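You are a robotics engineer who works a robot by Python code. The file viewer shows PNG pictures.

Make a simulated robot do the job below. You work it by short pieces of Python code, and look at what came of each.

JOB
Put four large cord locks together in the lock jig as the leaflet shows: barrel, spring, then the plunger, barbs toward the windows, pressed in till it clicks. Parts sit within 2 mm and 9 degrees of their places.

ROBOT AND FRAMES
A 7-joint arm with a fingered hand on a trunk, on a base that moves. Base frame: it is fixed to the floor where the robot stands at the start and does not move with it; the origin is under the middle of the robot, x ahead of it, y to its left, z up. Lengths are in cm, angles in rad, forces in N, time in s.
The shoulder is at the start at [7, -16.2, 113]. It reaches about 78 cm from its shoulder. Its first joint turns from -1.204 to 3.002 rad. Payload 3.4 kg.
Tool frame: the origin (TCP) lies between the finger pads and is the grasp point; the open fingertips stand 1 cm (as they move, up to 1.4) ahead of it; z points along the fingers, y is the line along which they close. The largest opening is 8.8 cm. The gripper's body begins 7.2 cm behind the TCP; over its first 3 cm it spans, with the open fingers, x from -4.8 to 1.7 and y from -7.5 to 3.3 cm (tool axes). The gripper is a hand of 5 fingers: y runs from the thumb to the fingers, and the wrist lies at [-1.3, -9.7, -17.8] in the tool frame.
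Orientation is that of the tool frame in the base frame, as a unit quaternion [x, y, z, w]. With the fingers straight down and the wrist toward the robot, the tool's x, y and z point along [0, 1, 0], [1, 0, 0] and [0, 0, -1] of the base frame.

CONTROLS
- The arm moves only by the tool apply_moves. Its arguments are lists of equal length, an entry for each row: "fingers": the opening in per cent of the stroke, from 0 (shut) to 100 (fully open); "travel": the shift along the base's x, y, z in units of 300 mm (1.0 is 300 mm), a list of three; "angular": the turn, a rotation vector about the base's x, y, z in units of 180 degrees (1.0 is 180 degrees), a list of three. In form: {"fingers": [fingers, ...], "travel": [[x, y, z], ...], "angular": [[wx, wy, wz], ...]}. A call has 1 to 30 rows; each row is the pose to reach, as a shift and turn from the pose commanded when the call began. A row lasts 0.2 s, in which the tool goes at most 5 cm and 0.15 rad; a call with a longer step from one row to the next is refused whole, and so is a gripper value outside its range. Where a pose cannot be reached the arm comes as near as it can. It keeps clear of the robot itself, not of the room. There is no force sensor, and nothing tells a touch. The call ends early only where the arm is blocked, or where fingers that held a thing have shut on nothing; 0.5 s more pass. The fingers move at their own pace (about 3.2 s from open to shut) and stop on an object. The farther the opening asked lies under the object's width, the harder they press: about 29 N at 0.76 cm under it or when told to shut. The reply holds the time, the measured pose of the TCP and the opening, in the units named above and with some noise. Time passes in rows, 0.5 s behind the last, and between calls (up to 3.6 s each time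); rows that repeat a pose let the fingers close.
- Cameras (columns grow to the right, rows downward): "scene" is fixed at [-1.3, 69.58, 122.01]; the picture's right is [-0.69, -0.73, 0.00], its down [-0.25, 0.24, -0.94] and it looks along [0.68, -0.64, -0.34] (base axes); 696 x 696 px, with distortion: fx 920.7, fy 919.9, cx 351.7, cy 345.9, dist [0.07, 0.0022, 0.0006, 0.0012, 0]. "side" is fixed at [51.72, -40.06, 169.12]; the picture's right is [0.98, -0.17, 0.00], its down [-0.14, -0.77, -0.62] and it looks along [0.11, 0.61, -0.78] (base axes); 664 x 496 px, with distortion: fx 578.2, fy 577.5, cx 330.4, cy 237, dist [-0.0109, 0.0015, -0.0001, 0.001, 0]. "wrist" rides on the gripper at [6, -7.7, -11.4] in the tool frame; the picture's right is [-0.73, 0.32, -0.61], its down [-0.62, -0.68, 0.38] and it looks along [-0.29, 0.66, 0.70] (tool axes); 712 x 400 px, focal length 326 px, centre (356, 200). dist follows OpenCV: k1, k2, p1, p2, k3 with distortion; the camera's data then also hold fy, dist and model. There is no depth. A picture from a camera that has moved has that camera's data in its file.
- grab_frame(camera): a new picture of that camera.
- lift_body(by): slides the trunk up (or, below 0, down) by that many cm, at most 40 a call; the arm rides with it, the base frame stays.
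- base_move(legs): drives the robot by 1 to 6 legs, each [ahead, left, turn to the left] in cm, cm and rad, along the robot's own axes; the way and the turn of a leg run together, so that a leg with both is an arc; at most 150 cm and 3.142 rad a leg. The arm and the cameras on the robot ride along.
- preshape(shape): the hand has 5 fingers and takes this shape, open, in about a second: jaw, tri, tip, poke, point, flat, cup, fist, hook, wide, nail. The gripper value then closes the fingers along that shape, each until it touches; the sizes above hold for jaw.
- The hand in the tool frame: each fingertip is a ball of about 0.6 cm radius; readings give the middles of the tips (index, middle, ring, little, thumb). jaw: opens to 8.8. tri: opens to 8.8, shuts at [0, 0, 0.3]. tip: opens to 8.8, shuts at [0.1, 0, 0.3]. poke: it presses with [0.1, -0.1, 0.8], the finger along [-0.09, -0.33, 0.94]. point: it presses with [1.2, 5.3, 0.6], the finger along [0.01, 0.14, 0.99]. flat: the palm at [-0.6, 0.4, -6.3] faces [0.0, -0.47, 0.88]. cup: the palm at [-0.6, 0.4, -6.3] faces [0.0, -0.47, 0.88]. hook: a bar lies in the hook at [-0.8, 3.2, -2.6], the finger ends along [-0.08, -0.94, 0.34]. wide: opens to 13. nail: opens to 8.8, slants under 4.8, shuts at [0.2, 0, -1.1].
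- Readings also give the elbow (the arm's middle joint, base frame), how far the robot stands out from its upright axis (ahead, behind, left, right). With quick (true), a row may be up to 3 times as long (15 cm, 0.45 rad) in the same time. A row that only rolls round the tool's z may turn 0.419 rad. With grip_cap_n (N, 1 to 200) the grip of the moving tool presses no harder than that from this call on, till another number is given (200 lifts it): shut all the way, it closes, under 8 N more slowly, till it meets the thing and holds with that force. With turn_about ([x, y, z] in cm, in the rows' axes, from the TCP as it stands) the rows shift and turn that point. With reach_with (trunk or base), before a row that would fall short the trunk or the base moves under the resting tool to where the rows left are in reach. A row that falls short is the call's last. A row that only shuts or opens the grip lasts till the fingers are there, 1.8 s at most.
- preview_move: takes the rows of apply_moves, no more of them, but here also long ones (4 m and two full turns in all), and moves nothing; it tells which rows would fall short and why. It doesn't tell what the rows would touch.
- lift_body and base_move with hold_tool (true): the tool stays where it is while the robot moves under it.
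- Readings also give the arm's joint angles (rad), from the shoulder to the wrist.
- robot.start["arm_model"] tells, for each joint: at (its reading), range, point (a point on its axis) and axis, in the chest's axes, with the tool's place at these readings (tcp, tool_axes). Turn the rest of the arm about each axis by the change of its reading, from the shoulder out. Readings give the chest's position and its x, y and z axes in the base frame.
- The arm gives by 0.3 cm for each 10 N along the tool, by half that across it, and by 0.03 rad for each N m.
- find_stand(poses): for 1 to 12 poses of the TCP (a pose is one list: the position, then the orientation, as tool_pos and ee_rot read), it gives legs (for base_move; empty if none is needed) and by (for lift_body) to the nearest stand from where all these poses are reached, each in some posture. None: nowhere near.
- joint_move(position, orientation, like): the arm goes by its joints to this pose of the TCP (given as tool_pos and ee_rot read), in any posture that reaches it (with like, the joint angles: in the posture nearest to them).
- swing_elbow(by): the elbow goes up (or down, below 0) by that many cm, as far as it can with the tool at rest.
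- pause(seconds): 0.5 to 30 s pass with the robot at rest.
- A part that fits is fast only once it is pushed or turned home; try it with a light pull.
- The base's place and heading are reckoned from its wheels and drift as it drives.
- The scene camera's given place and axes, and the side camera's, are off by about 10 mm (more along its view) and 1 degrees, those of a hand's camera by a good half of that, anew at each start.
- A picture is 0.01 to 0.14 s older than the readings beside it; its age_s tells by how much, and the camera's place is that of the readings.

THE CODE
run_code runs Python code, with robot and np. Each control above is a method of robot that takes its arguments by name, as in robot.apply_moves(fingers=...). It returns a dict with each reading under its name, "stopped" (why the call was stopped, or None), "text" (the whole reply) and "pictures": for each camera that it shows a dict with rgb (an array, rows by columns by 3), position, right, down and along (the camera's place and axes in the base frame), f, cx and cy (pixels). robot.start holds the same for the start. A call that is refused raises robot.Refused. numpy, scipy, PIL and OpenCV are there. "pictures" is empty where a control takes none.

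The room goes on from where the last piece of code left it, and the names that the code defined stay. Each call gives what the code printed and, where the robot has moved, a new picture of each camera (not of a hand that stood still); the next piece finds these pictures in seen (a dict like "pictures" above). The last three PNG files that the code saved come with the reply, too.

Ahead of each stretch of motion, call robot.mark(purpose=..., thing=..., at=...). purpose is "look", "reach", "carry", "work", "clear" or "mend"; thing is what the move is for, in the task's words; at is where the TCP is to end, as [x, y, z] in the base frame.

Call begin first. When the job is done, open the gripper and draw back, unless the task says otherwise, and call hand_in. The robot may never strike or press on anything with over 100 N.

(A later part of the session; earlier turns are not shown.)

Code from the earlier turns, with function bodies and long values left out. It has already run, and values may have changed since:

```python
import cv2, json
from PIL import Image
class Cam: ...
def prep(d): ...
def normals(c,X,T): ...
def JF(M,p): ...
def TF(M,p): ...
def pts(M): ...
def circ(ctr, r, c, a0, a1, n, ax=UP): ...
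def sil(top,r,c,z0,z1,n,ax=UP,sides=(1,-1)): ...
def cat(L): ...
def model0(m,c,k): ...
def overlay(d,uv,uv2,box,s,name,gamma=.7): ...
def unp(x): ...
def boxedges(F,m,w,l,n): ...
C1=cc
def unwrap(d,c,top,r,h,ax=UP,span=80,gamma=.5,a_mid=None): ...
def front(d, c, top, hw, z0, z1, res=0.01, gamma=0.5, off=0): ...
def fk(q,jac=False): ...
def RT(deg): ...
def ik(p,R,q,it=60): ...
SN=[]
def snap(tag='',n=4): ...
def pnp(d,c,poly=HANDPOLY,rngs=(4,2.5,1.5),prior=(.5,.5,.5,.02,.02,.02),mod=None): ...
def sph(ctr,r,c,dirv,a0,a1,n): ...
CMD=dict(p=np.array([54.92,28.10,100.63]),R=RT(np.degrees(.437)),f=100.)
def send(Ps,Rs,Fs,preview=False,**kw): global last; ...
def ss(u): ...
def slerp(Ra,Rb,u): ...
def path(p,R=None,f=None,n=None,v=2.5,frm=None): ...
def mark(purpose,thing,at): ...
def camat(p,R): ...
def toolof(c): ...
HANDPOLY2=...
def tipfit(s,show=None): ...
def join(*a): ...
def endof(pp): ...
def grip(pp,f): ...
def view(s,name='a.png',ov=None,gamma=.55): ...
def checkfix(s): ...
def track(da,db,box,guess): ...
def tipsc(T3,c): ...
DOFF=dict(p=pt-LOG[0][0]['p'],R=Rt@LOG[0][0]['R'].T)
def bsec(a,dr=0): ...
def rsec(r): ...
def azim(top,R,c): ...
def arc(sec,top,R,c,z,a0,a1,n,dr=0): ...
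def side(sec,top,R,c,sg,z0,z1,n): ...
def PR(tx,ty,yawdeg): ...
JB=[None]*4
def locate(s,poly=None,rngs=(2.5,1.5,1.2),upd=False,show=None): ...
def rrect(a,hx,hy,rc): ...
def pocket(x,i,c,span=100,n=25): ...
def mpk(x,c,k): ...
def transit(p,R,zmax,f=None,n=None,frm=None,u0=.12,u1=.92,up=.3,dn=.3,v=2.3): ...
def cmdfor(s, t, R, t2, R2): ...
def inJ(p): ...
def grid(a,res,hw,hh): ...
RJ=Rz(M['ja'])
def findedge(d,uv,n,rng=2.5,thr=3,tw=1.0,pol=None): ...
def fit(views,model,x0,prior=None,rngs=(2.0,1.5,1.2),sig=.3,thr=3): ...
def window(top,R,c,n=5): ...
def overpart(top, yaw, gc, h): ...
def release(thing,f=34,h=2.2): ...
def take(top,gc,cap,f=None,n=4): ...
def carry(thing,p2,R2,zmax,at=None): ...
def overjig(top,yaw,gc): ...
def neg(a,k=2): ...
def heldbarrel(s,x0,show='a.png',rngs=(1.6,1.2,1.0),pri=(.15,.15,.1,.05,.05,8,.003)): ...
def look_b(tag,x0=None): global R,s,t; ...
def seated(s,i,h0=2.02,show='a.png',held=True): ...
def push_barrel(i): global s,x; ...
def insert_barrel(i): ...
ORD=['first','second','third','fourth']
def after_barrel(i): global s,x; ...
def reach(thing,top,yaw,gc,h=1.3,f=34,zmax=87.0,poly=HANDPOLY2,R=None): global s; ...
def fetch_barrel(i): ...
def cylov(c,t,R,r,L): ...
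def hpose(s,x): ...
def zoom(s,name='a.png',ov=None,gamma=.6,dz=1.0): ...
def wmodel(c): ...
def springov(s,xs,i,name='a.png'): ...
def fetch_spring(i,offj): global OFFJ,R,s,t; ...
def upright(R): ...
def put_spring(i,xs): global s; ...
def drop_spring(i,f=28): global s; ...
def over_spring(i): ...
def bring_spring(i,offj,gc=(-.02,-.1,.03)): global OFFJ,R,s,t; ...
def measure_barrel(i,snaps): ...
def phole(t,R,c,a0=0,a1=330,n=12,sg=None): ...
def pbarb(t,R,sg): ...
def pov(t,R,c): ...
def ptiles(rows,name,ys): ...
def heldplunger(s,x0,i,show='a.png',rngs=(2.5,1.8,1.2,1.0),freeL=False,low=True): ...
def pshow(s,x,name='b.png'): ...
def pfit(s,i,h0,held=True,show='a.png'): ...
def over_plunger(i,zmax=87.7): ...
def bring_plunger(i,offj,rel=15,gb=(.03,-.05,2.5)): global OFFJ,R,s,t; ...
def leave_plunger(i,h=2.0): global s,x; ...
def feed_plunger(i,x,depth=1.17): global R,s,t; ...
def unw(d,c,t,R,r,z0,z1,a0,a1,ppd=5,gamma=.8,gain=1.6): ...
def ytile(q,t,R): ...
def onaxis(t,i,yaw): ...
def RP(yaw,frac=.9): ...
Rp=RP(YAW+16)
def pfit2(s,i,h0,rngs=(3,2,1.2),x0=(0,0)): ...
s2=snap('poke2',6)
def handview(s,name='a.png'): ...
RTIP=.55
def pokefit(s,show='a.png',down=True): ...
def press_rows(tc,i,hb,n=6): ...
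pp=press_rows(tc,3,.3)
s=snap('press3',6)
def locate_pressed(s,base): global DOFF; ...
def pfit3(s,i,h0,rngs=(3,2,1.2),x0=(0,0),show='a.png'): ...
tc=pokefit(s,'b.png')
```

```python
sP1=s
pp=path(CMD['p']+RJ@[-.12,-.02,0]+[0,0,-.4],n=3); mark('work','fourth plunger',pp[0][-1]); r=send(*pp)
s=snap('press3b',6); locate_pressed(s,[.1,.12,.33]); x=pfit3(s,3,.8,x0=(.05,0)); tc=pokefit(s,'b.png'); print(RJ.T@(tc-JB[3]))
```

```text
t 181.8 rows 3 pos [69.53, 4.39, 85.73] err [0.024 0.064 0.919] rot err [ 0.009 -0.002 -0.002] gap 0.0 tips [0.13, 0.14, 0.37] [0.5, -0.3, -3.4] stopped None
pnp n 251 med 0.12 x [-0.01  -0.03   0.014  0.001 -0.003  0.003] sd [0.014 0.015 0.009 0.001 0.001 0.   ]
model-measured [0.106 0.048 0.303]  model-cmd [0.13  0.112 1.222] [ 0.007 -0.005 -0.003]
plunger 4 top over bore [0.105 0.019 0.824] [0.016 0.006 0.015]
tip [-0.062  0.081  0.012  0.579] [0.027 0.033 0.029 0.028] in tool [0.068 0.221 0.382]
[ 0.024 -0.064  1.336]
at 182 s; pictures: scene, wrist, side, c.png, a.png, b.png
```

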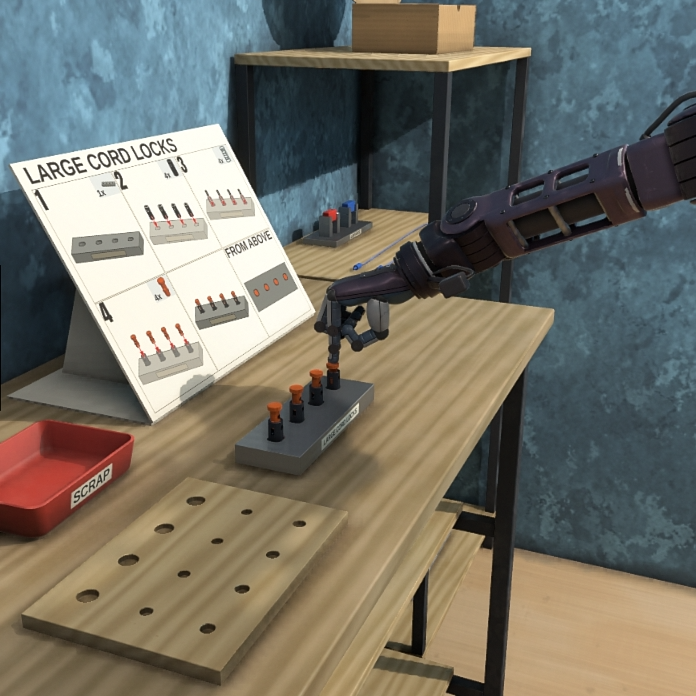

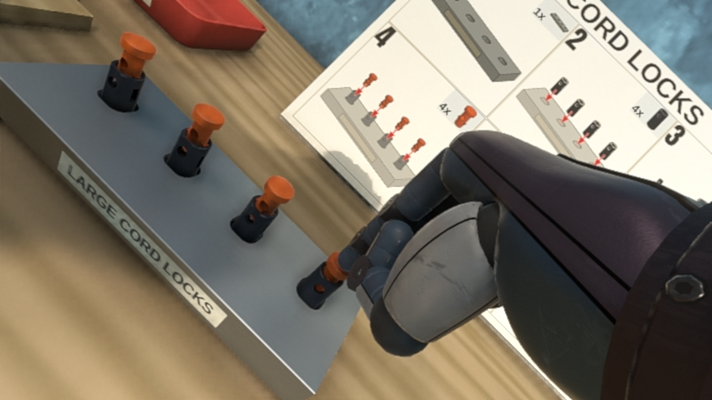

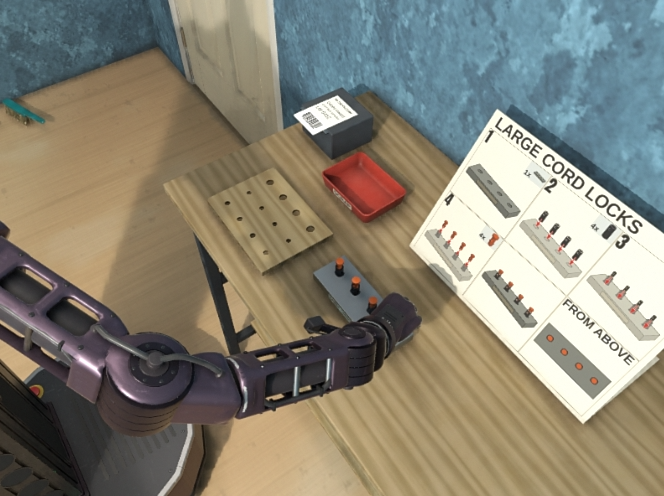

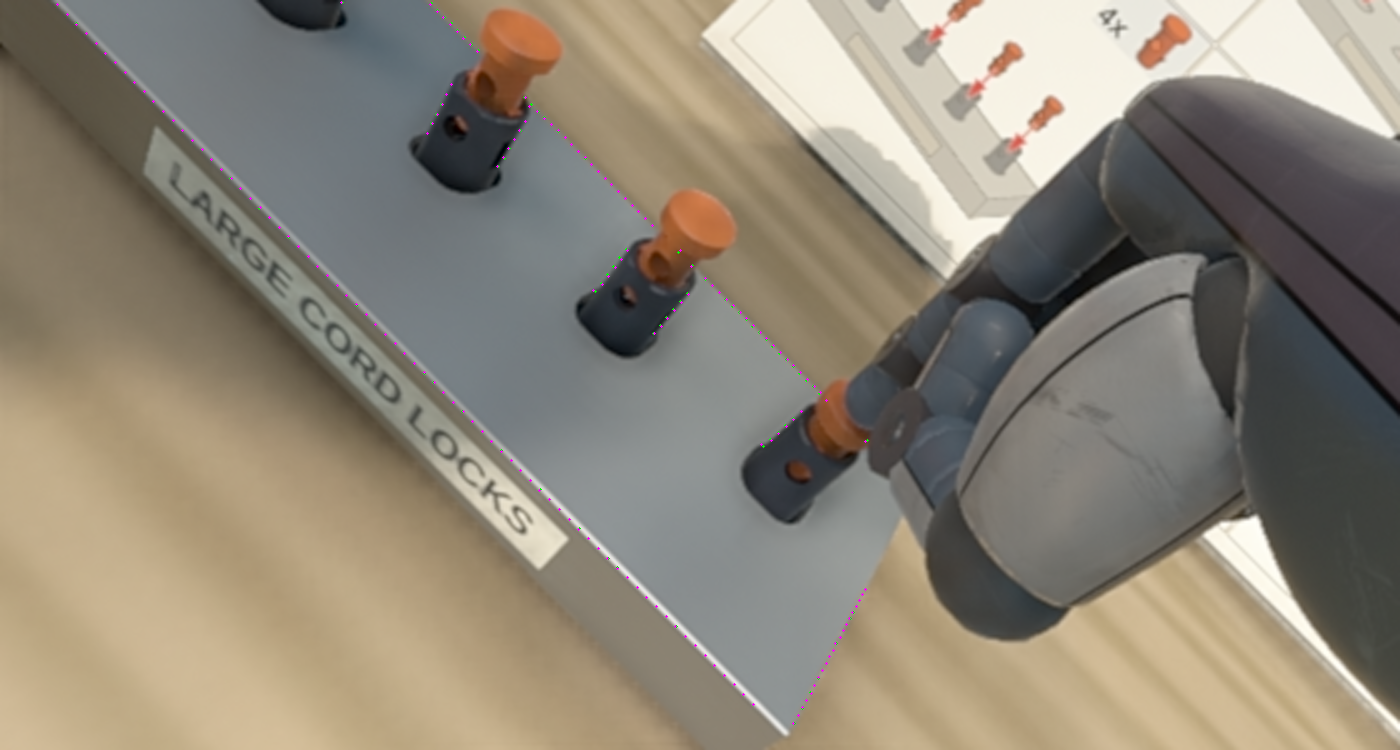

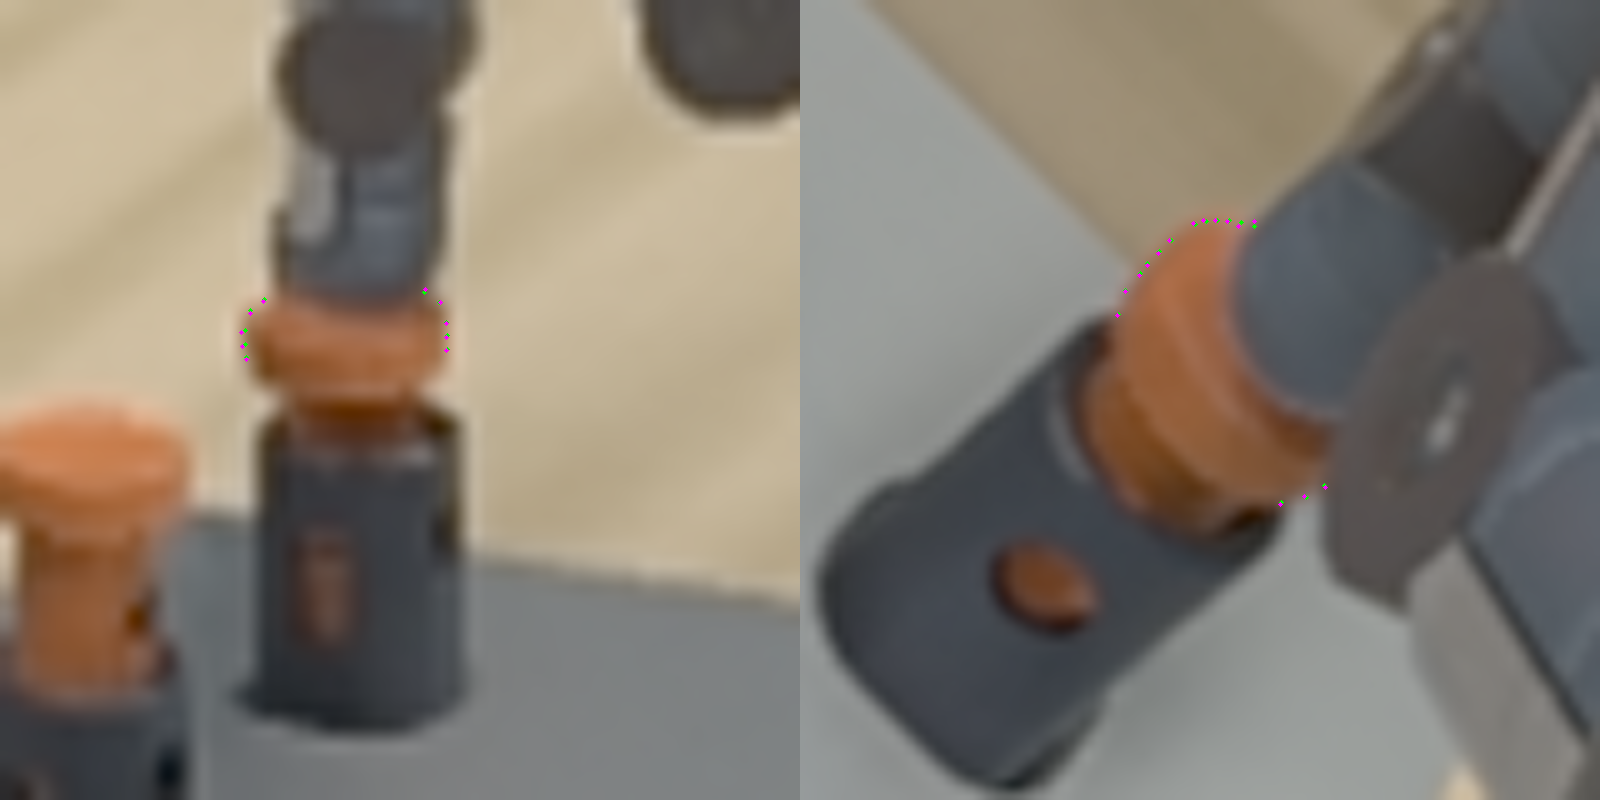

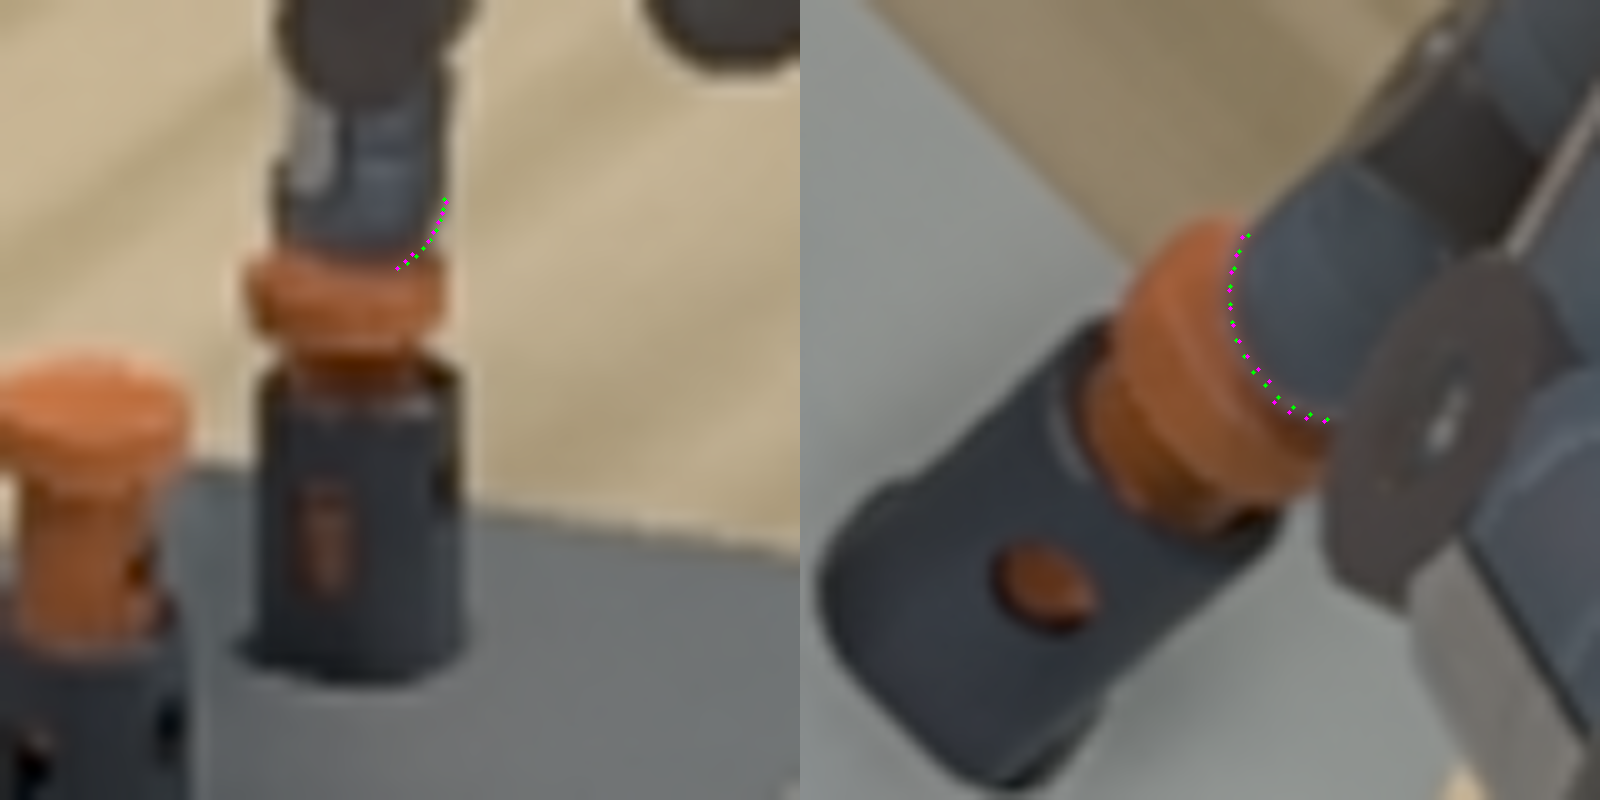

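```python
TIPT=np.array([.08,.2,.37]); OFFP={3:[.13,.12,.33],2:[.15,.14,.31],1:[.18,.14,.30],0:[.21,.13,.30]}
def pokeat(i,hb): return JB[i]+RJ@[-.03,.02,0]+[0,0,hb+RTIP]-OFFP[i]-Rp@TIPT
def next_plunger(j,i):
    global s,tc
    p0=CMD['p']; pa=np.r_[p0[:2],pokeat(j,1.7)[2]]
    up=([p0+(pa-p0)*u for u in (.15,.5,1.)],[Rp]*3,[100]*3); pb=pokeat(i,1.95)
    Ps=[np.r_[(pa+(pb-pa)*u)[:2],pokeat(i,h)[2]] for u,h in ((.08,2.4),(.33,2.75),(.66,2.75),(.91,2.45),(1,2.1),(1,1.95))]
    pp=join(up,(Ps,[Rp]*6,[100]*6)); mark('reach',ORD[i]+' plunger',pb); send(*pp)
    DOFF.update(p=np.array(OFFP[i]),R=np.eye(3)); s=snap('pokeOver%d'%i,6); locate(s,HANDPOLY2,upd=True,rngs=(4,2.5,1.5,1.2),show='c.png')
    tc=pokefit(s,'b.png'); print('tip - bore',RJ.T@(tc-JB[i]))
def lockview(s,idx,name='a.png',h=None,gamma=.6):
    T=[]
    for i in idx:
        row=[]
        for d,c,hw in ((s['S'],C1['S'],20),(s['W'],s['c'],40)):
            u=c.proj(JB[i]-[0,0,.3]).astype(int); pad=cv2.copyMakeBorder(d['f32'].astype(np.float32),200,200,200,200,cv2.BORDER_CONSTANT)
            u=np.clip(u,-150,np.array(d['f32'].shape[1::-1])+150)
            a=pad[u[1]-hw+200:u[1]+hw+200,u[0]-hw+200:u[0]+hw+200]; a=255*(np.clip(a,0,255)/255)**gamma; n=720 if len(idx)==1 else 440
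            row.append(np.clip(cv2.resize(a,(n,n),interpolation=cv2.INTER_CUBIC),0,255).astype(np.uint8))
        T.append(np.hstack(row) if len(idx)==1 else np.vstack(row))
    Image.fromarray(np.hstack(T)).save(name)
next_plunger(3,2); lockview(s,[3])
```

```text
t 184.0 rows 9 pos [67.29, 8.85, 87.1] err [-0.154  0.158  0.216] rot err [0.001 0.003 0.001] gap 0.0 tips [0.13, 0.14, 0.37] [0.5, -0.3, -3.4] stopped None
pnp n 259 med 0.105 x [-0.03  -0.124 -0.069  0.002  0.001 -0.   ] sd [0.015 0.014 0.006 0.001 0.001 0.   ]
model-measured [0.219 0.051 0.161]  model-cmd [0.065 0.209 0.377] [-0.001  0.002 -0.001]
tip [-0.041 -0.008  0.008  0.565] [0.021 0.026 0.027 0.02 ] in tool [0.089 0.132 0.378]
tip - bore [-0.143  0.111  2.539]
at 184 s; pictures: scene, wrist, side, c.png, b.png, a.png
```

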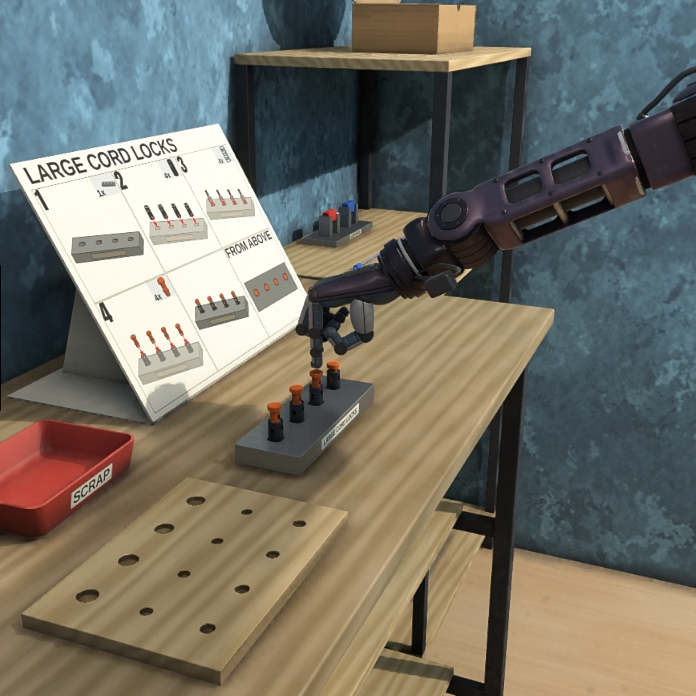

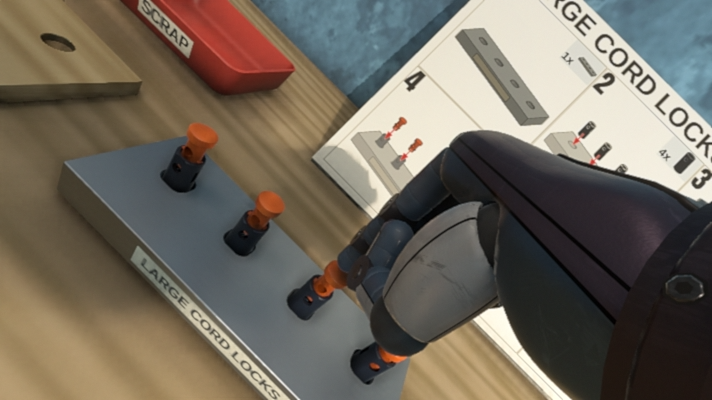

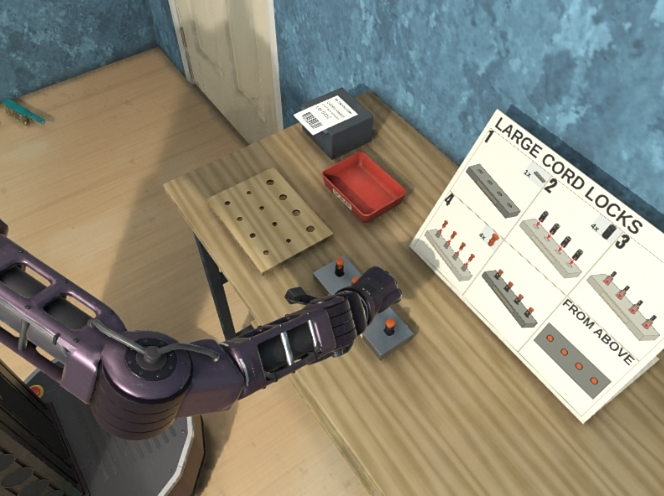

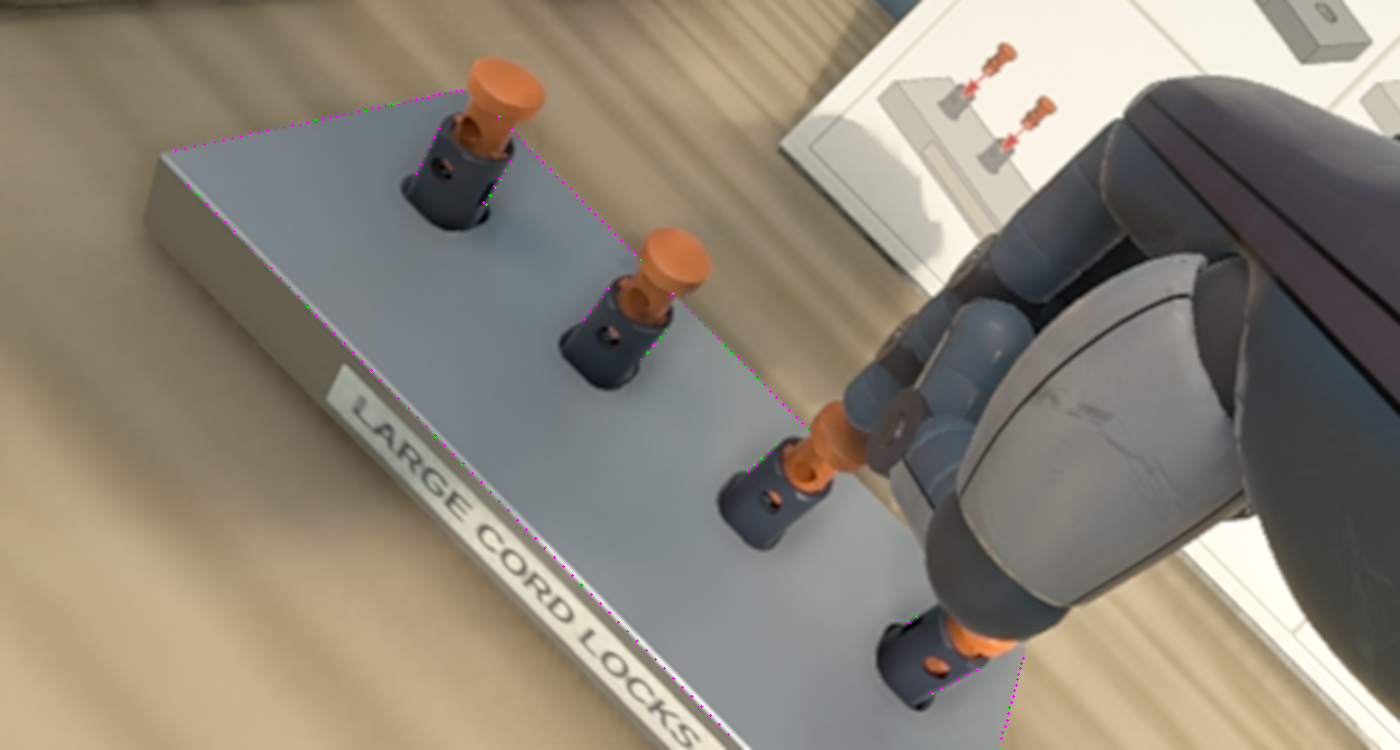

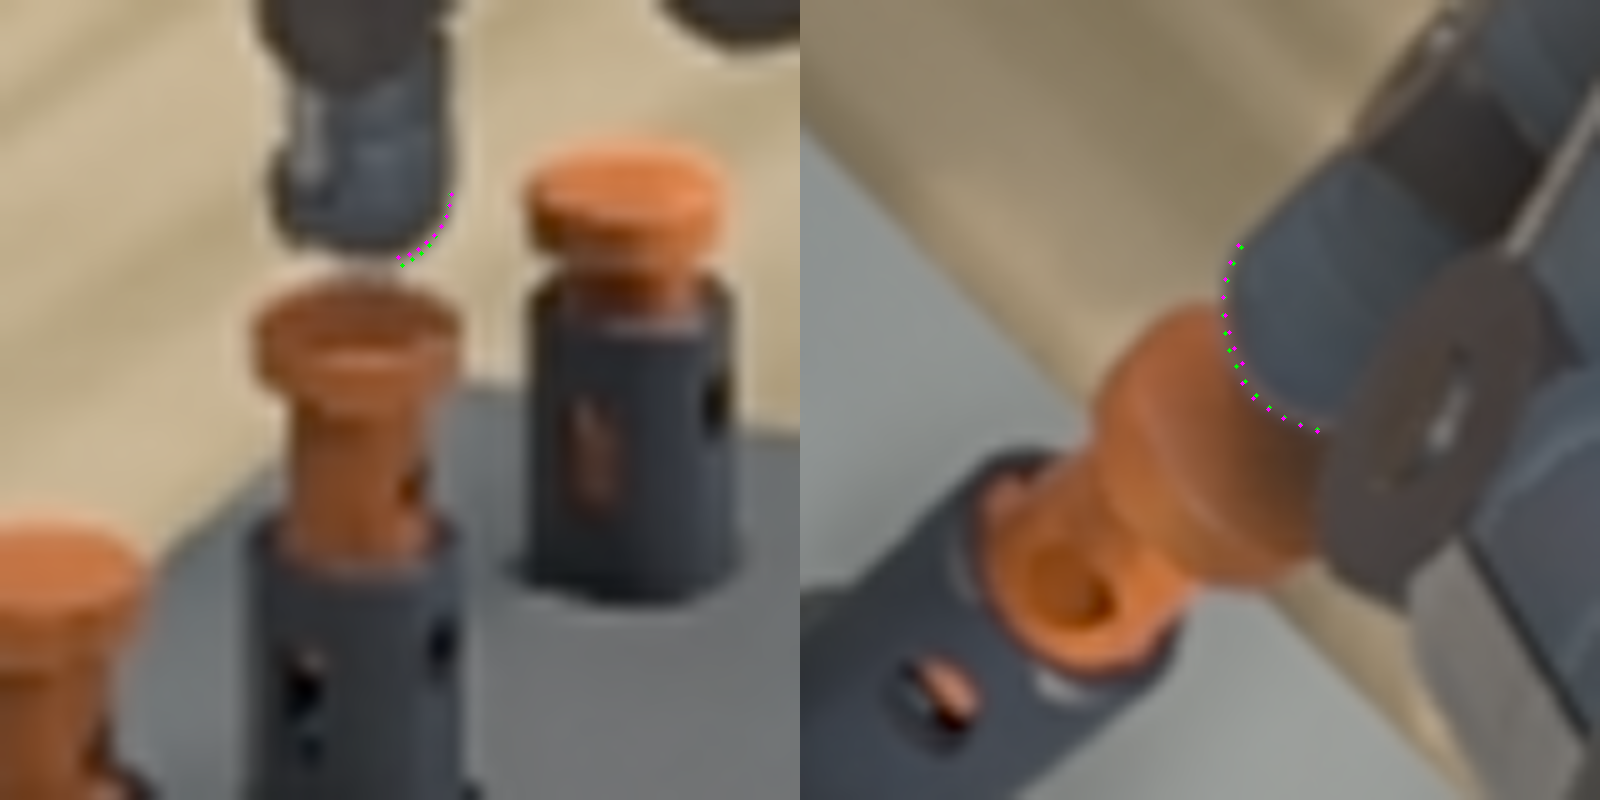

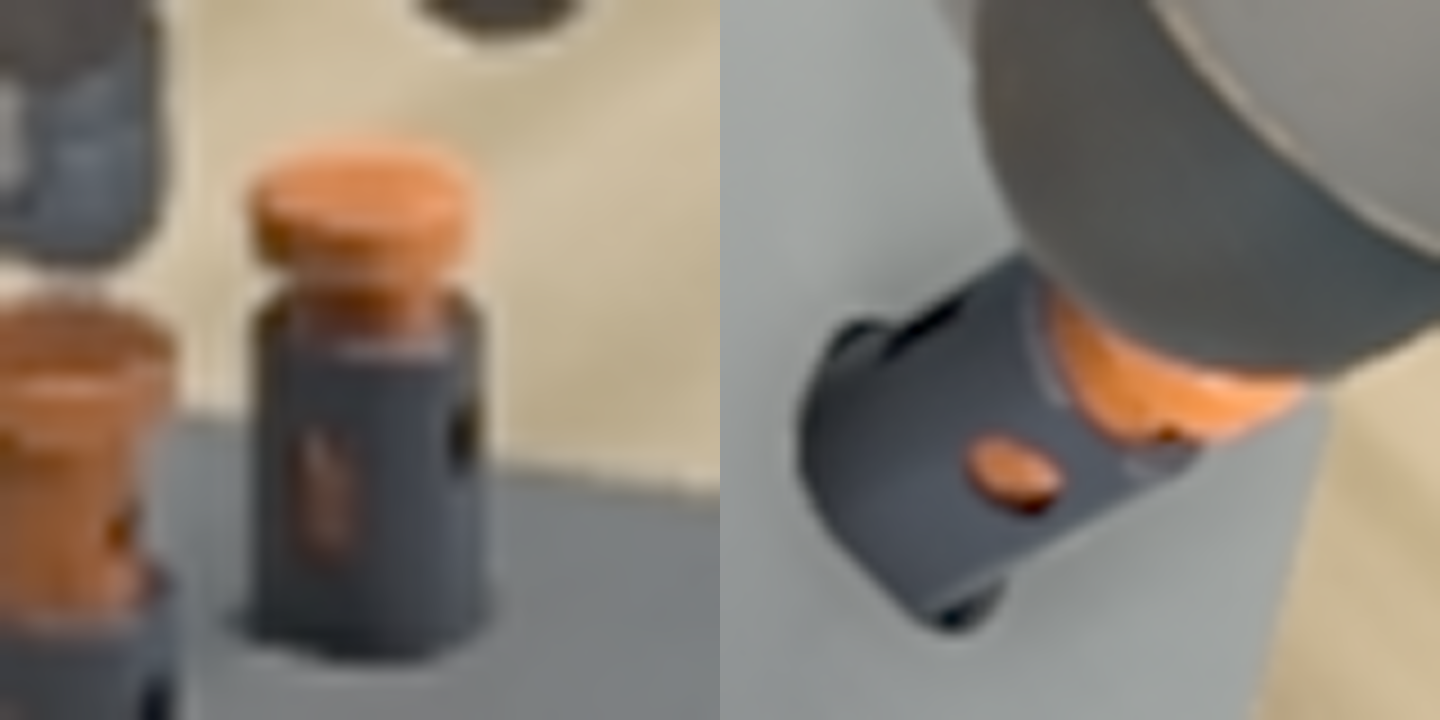

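```python
def pfitS(s,i,h0):
    def mb(x,c,k):
        t=JB[i]+RJ@x[:3]; R=RJ
        return cat([arc(rsec(.68),t,R,c,.02,110,250,11),side(rsec(.7),t,R,c,1,.1,.3,3),side(rsec(.7),t,R,c,-1,.1,.3,3)])
    x,sd,E=fit([(s['S'],C1['S'],'S')],mb,[0,0,h0],[.1,.005,.5],rngs=(3,2,1.2),thr=4); print('plunger',i+1,'top (scene only)',x,sd); return x
pfitS(s,3,.95); pfitS(s2,3,1.6)
def press_home(i):
    global s,tc,x
    tc=tc+RJ@[.05,0,0]   # the fingertip settles a little forward under load
    pp=press_rows(tc,i,-.1,n=8); mark('work',ORD[i]+' plunger',pp[0][-1]); send(*pp)
    s=snap('press%d'%i,6); locate_pressed(s,OFFP[i]); x=pfit3(s,i,.85,x0=(.05,0)); tc=pokefit(s,'b.png'); print(RJ.T@(tc-JB[i]))
press_home(2)
```

```text
plunger 4 top (scene only) [0.069 0.    0.796] [0.017 0.005 0.013]
plunger 4 top (scene only) [0.017 0.    1.566] [0.015 0.005 0.013]
t 186.4 rows 9 pos [67.55, 8.82, 85.79] err [-0.002  0.19   0.995] rot err [ 0.01  -0.005 -0.002] gap 0.0 tips [0.2, 0.0, 0.2] [0.5, -0.3, -3.4] stopped None
pnp n 252 med 0.093 x [-0.114 -0.052  0.062  0.002 -0.002  0.002] sd [0.015 0.012 0.005 0.001 0.001 0.   ]
model-measured [0.149 0.026 0.196]  model-cmd [0.147 0.216 1.191] [ 0.007 -0.006 -0.003]
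plunger 3 top over bore [ 0.062 -0.022  0.809] [0.018 0.008 0.018]
tip [-0.064  0.079  0.105  0.556] [0.02  0.02  0.028 0.012] in tool [0.136 0.079 0.305]
[-0.07   0.003  1.325]
at 186 s; pictures: scene, wrist, side, c.png, a.png, b.png
```

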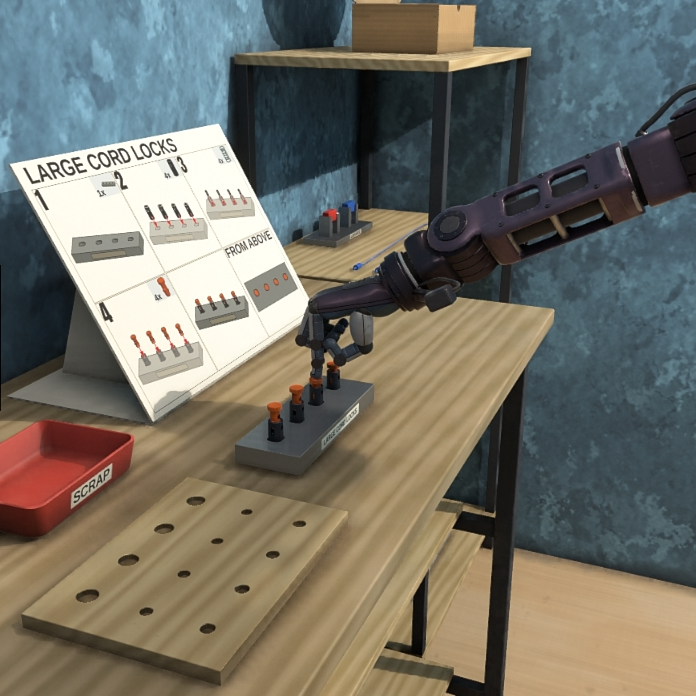

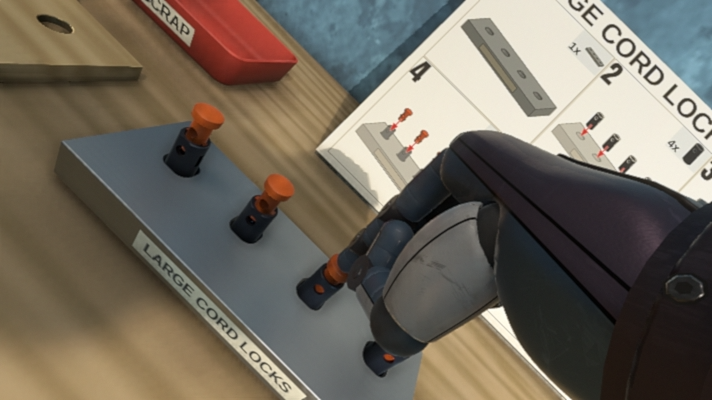

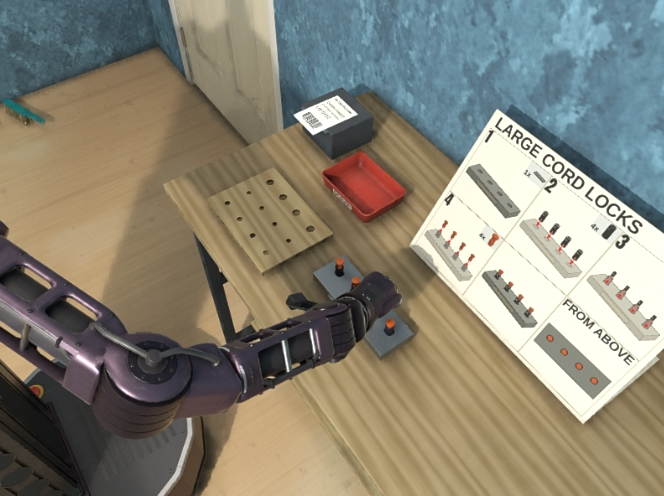

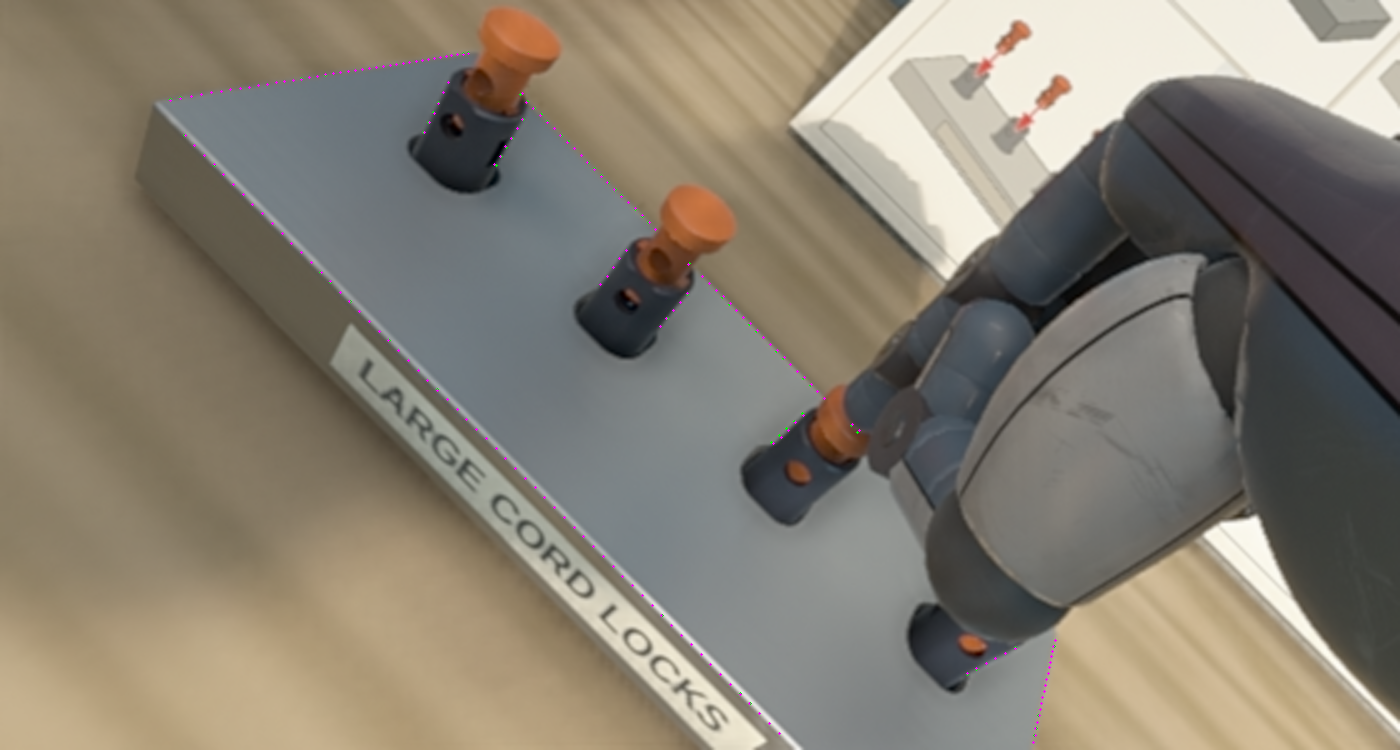

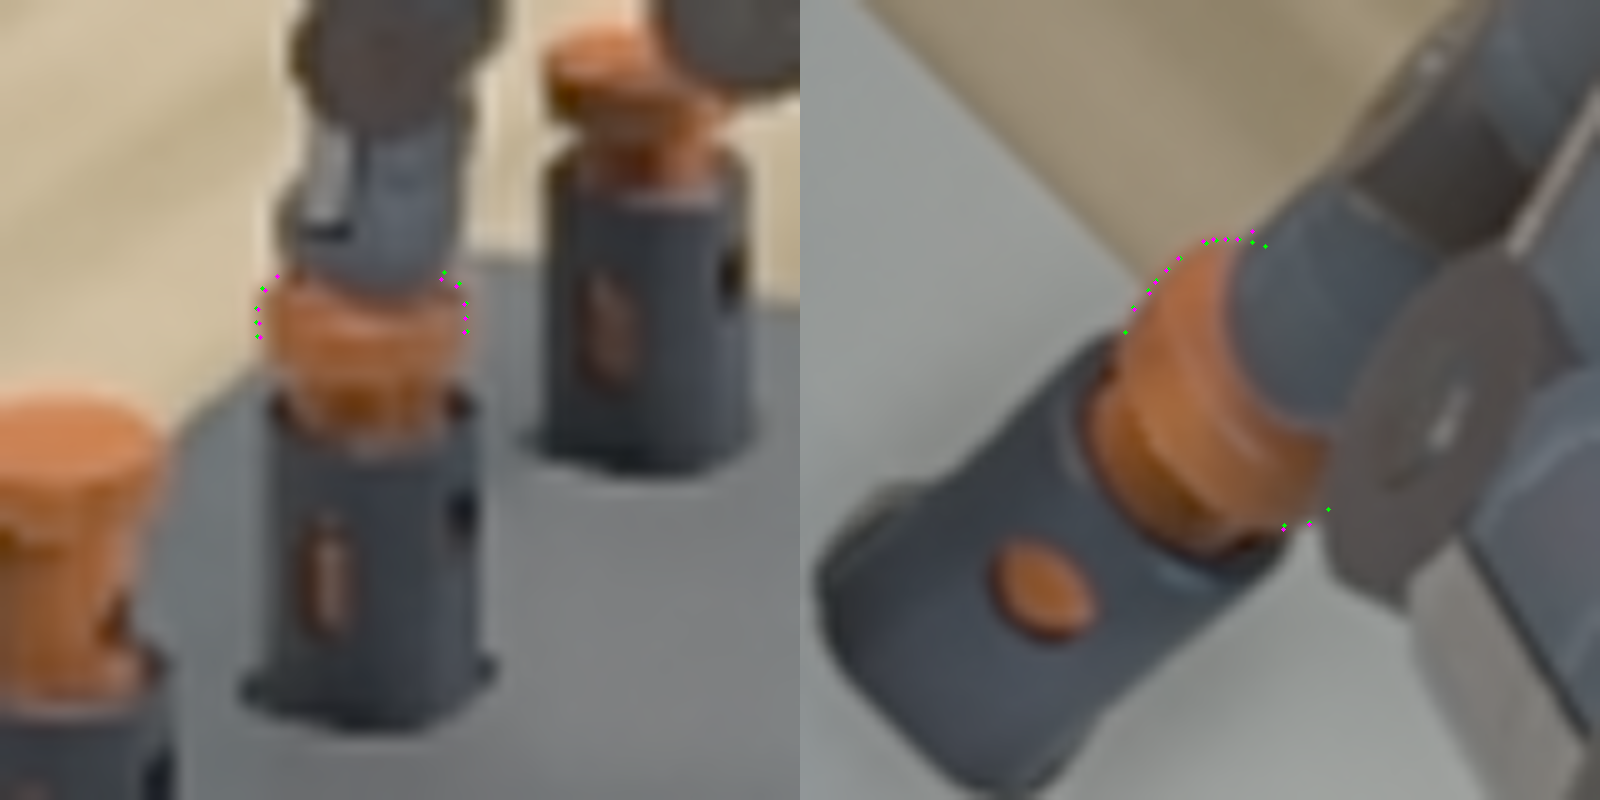

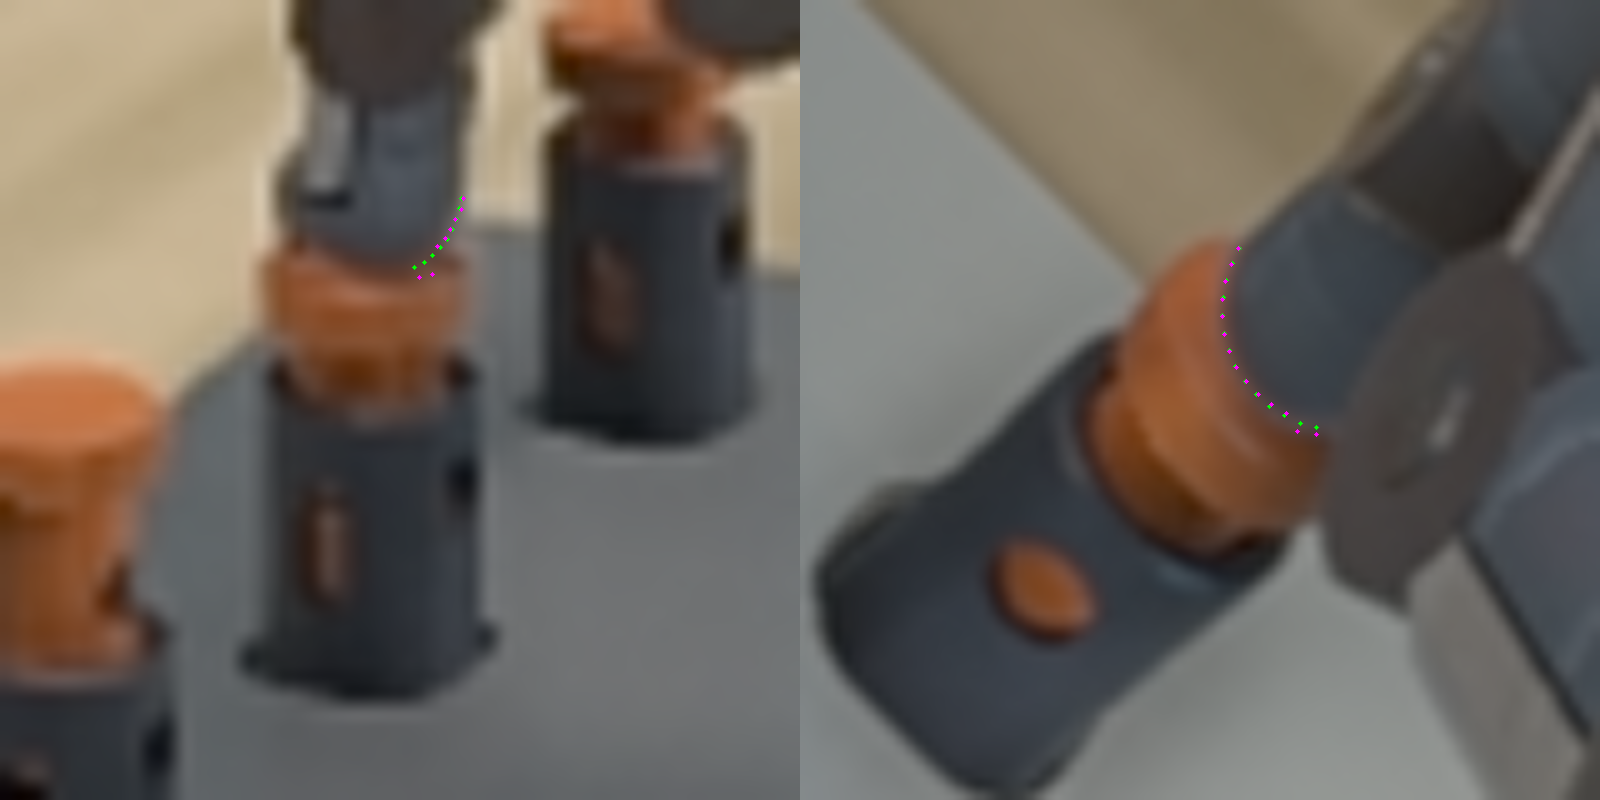

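```python
print([(k,q['tag']) for k,q in enumerate(SN)])
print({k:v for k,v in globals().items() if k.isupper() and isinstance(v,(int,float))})
q=SN[-1]
# place of the finished picture on the leaflet, from scene and side
def ray(c,uv):
    from scipy.optimize import least_squares
    return None
from scipy.optimize import least_squares
cD=C1['D'] if 'D' in C1 else Cam(q['D'])
X5=least_squares(lambda X: np.r_[C1['S'].proj(X)-[221,305],cD.proj(X)-[512,295]],[80,20,88]).x; print(X5)
T=[];tags=[]
for k,q in enumerate(SN):
    c=q.get('c',q['c0']); u=c.proj(X5)
    if 30<u[0]<690 and 20<u[1]<150+max(0,(u[0]-560))*.4: 
        x,y=u.astype(int); pad=cv2.copyMakeBorder(q['W']['f32'].astype(np.float32),100,100,100,100,cv2.BORDER_CONSTANT); a=pad[y+60:y+140,x+60:x+140]
        a=np.clip(cv2.resize(a,None,fx=4,fy=4,interpolation=cv2.INTER_CUBIC),0,255).astype(np.uint8); cv2.putText(a,str(k),(5,20),0,.7,(0,160,0),2); T.append(a)
print(len(T)); T=T[:20]
while len(T)%5: T.append(np.zeros_like(T[0]))
Image.fromarray(np.vstack([np.hstack(T[i:i+5]) for i in range(0,len(T),5)])).save('a.png')
Sm=np.mean([q['S']['f32'] for q in SN[-8:]],0); Dm=np.mean([q['D']['f32'] for q in SN[-8:]],0)
Image.fromarray(np.clip(np.hstack([cv2.resize(Sm[270:340,187:257].astype(np.float32),None,fx=11,fy=11,interpolation=cv2.INTER_CUBIC),cv2.resize(Dm[262:332,475:545].astype(np.float32),None,fx=11,fy=11,interpolation=cv2.INTER_CUBIC)]),0,255).astype(np.uint8)).save('b.png')
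```

```text
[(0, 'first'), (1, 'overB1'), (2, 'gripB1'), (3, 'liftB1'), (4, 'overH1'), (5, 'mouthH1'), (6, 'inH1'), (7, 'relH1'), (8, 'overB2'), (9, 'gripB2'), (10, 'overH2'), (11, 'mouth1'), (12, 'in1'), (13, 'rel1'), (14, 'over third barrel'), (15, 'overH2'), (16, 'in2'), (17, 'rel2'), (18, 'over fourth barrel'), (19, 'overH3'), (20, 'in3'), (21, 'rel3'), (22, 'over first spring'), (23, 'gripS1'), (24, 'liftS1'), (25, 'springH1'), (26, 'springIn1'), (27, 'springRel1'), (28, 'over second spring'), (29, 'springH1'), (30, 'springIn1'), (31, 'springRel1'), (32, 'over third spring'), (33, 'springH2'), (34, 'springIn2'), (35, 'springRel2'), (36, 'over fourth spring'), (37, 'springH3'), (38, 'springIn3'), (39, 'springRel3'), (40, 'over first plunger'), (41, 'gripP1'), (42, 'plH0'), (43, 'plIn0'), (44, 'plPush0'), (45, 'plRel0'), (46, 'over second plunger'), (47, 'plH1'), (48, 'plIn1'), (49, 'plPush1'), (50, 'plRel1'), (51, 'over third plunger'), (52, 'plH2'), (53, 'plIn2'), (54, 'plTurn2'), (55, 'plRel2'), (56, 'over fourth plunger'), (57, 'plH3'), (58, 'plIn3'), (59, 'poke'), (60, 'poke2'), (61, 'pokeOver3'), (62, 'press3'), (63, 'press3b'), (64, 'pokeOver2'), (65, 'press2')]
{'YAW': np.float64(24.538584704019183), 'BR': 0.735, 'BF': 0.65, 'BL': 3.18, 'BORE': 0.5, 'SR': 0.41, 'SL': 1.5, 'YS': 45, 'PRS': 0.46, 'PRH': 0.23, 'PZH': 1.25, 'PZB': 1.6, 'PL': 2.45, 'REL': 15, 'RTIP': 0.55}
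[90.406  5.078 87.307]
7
at 186 s; pictures: a.png, b.png
```

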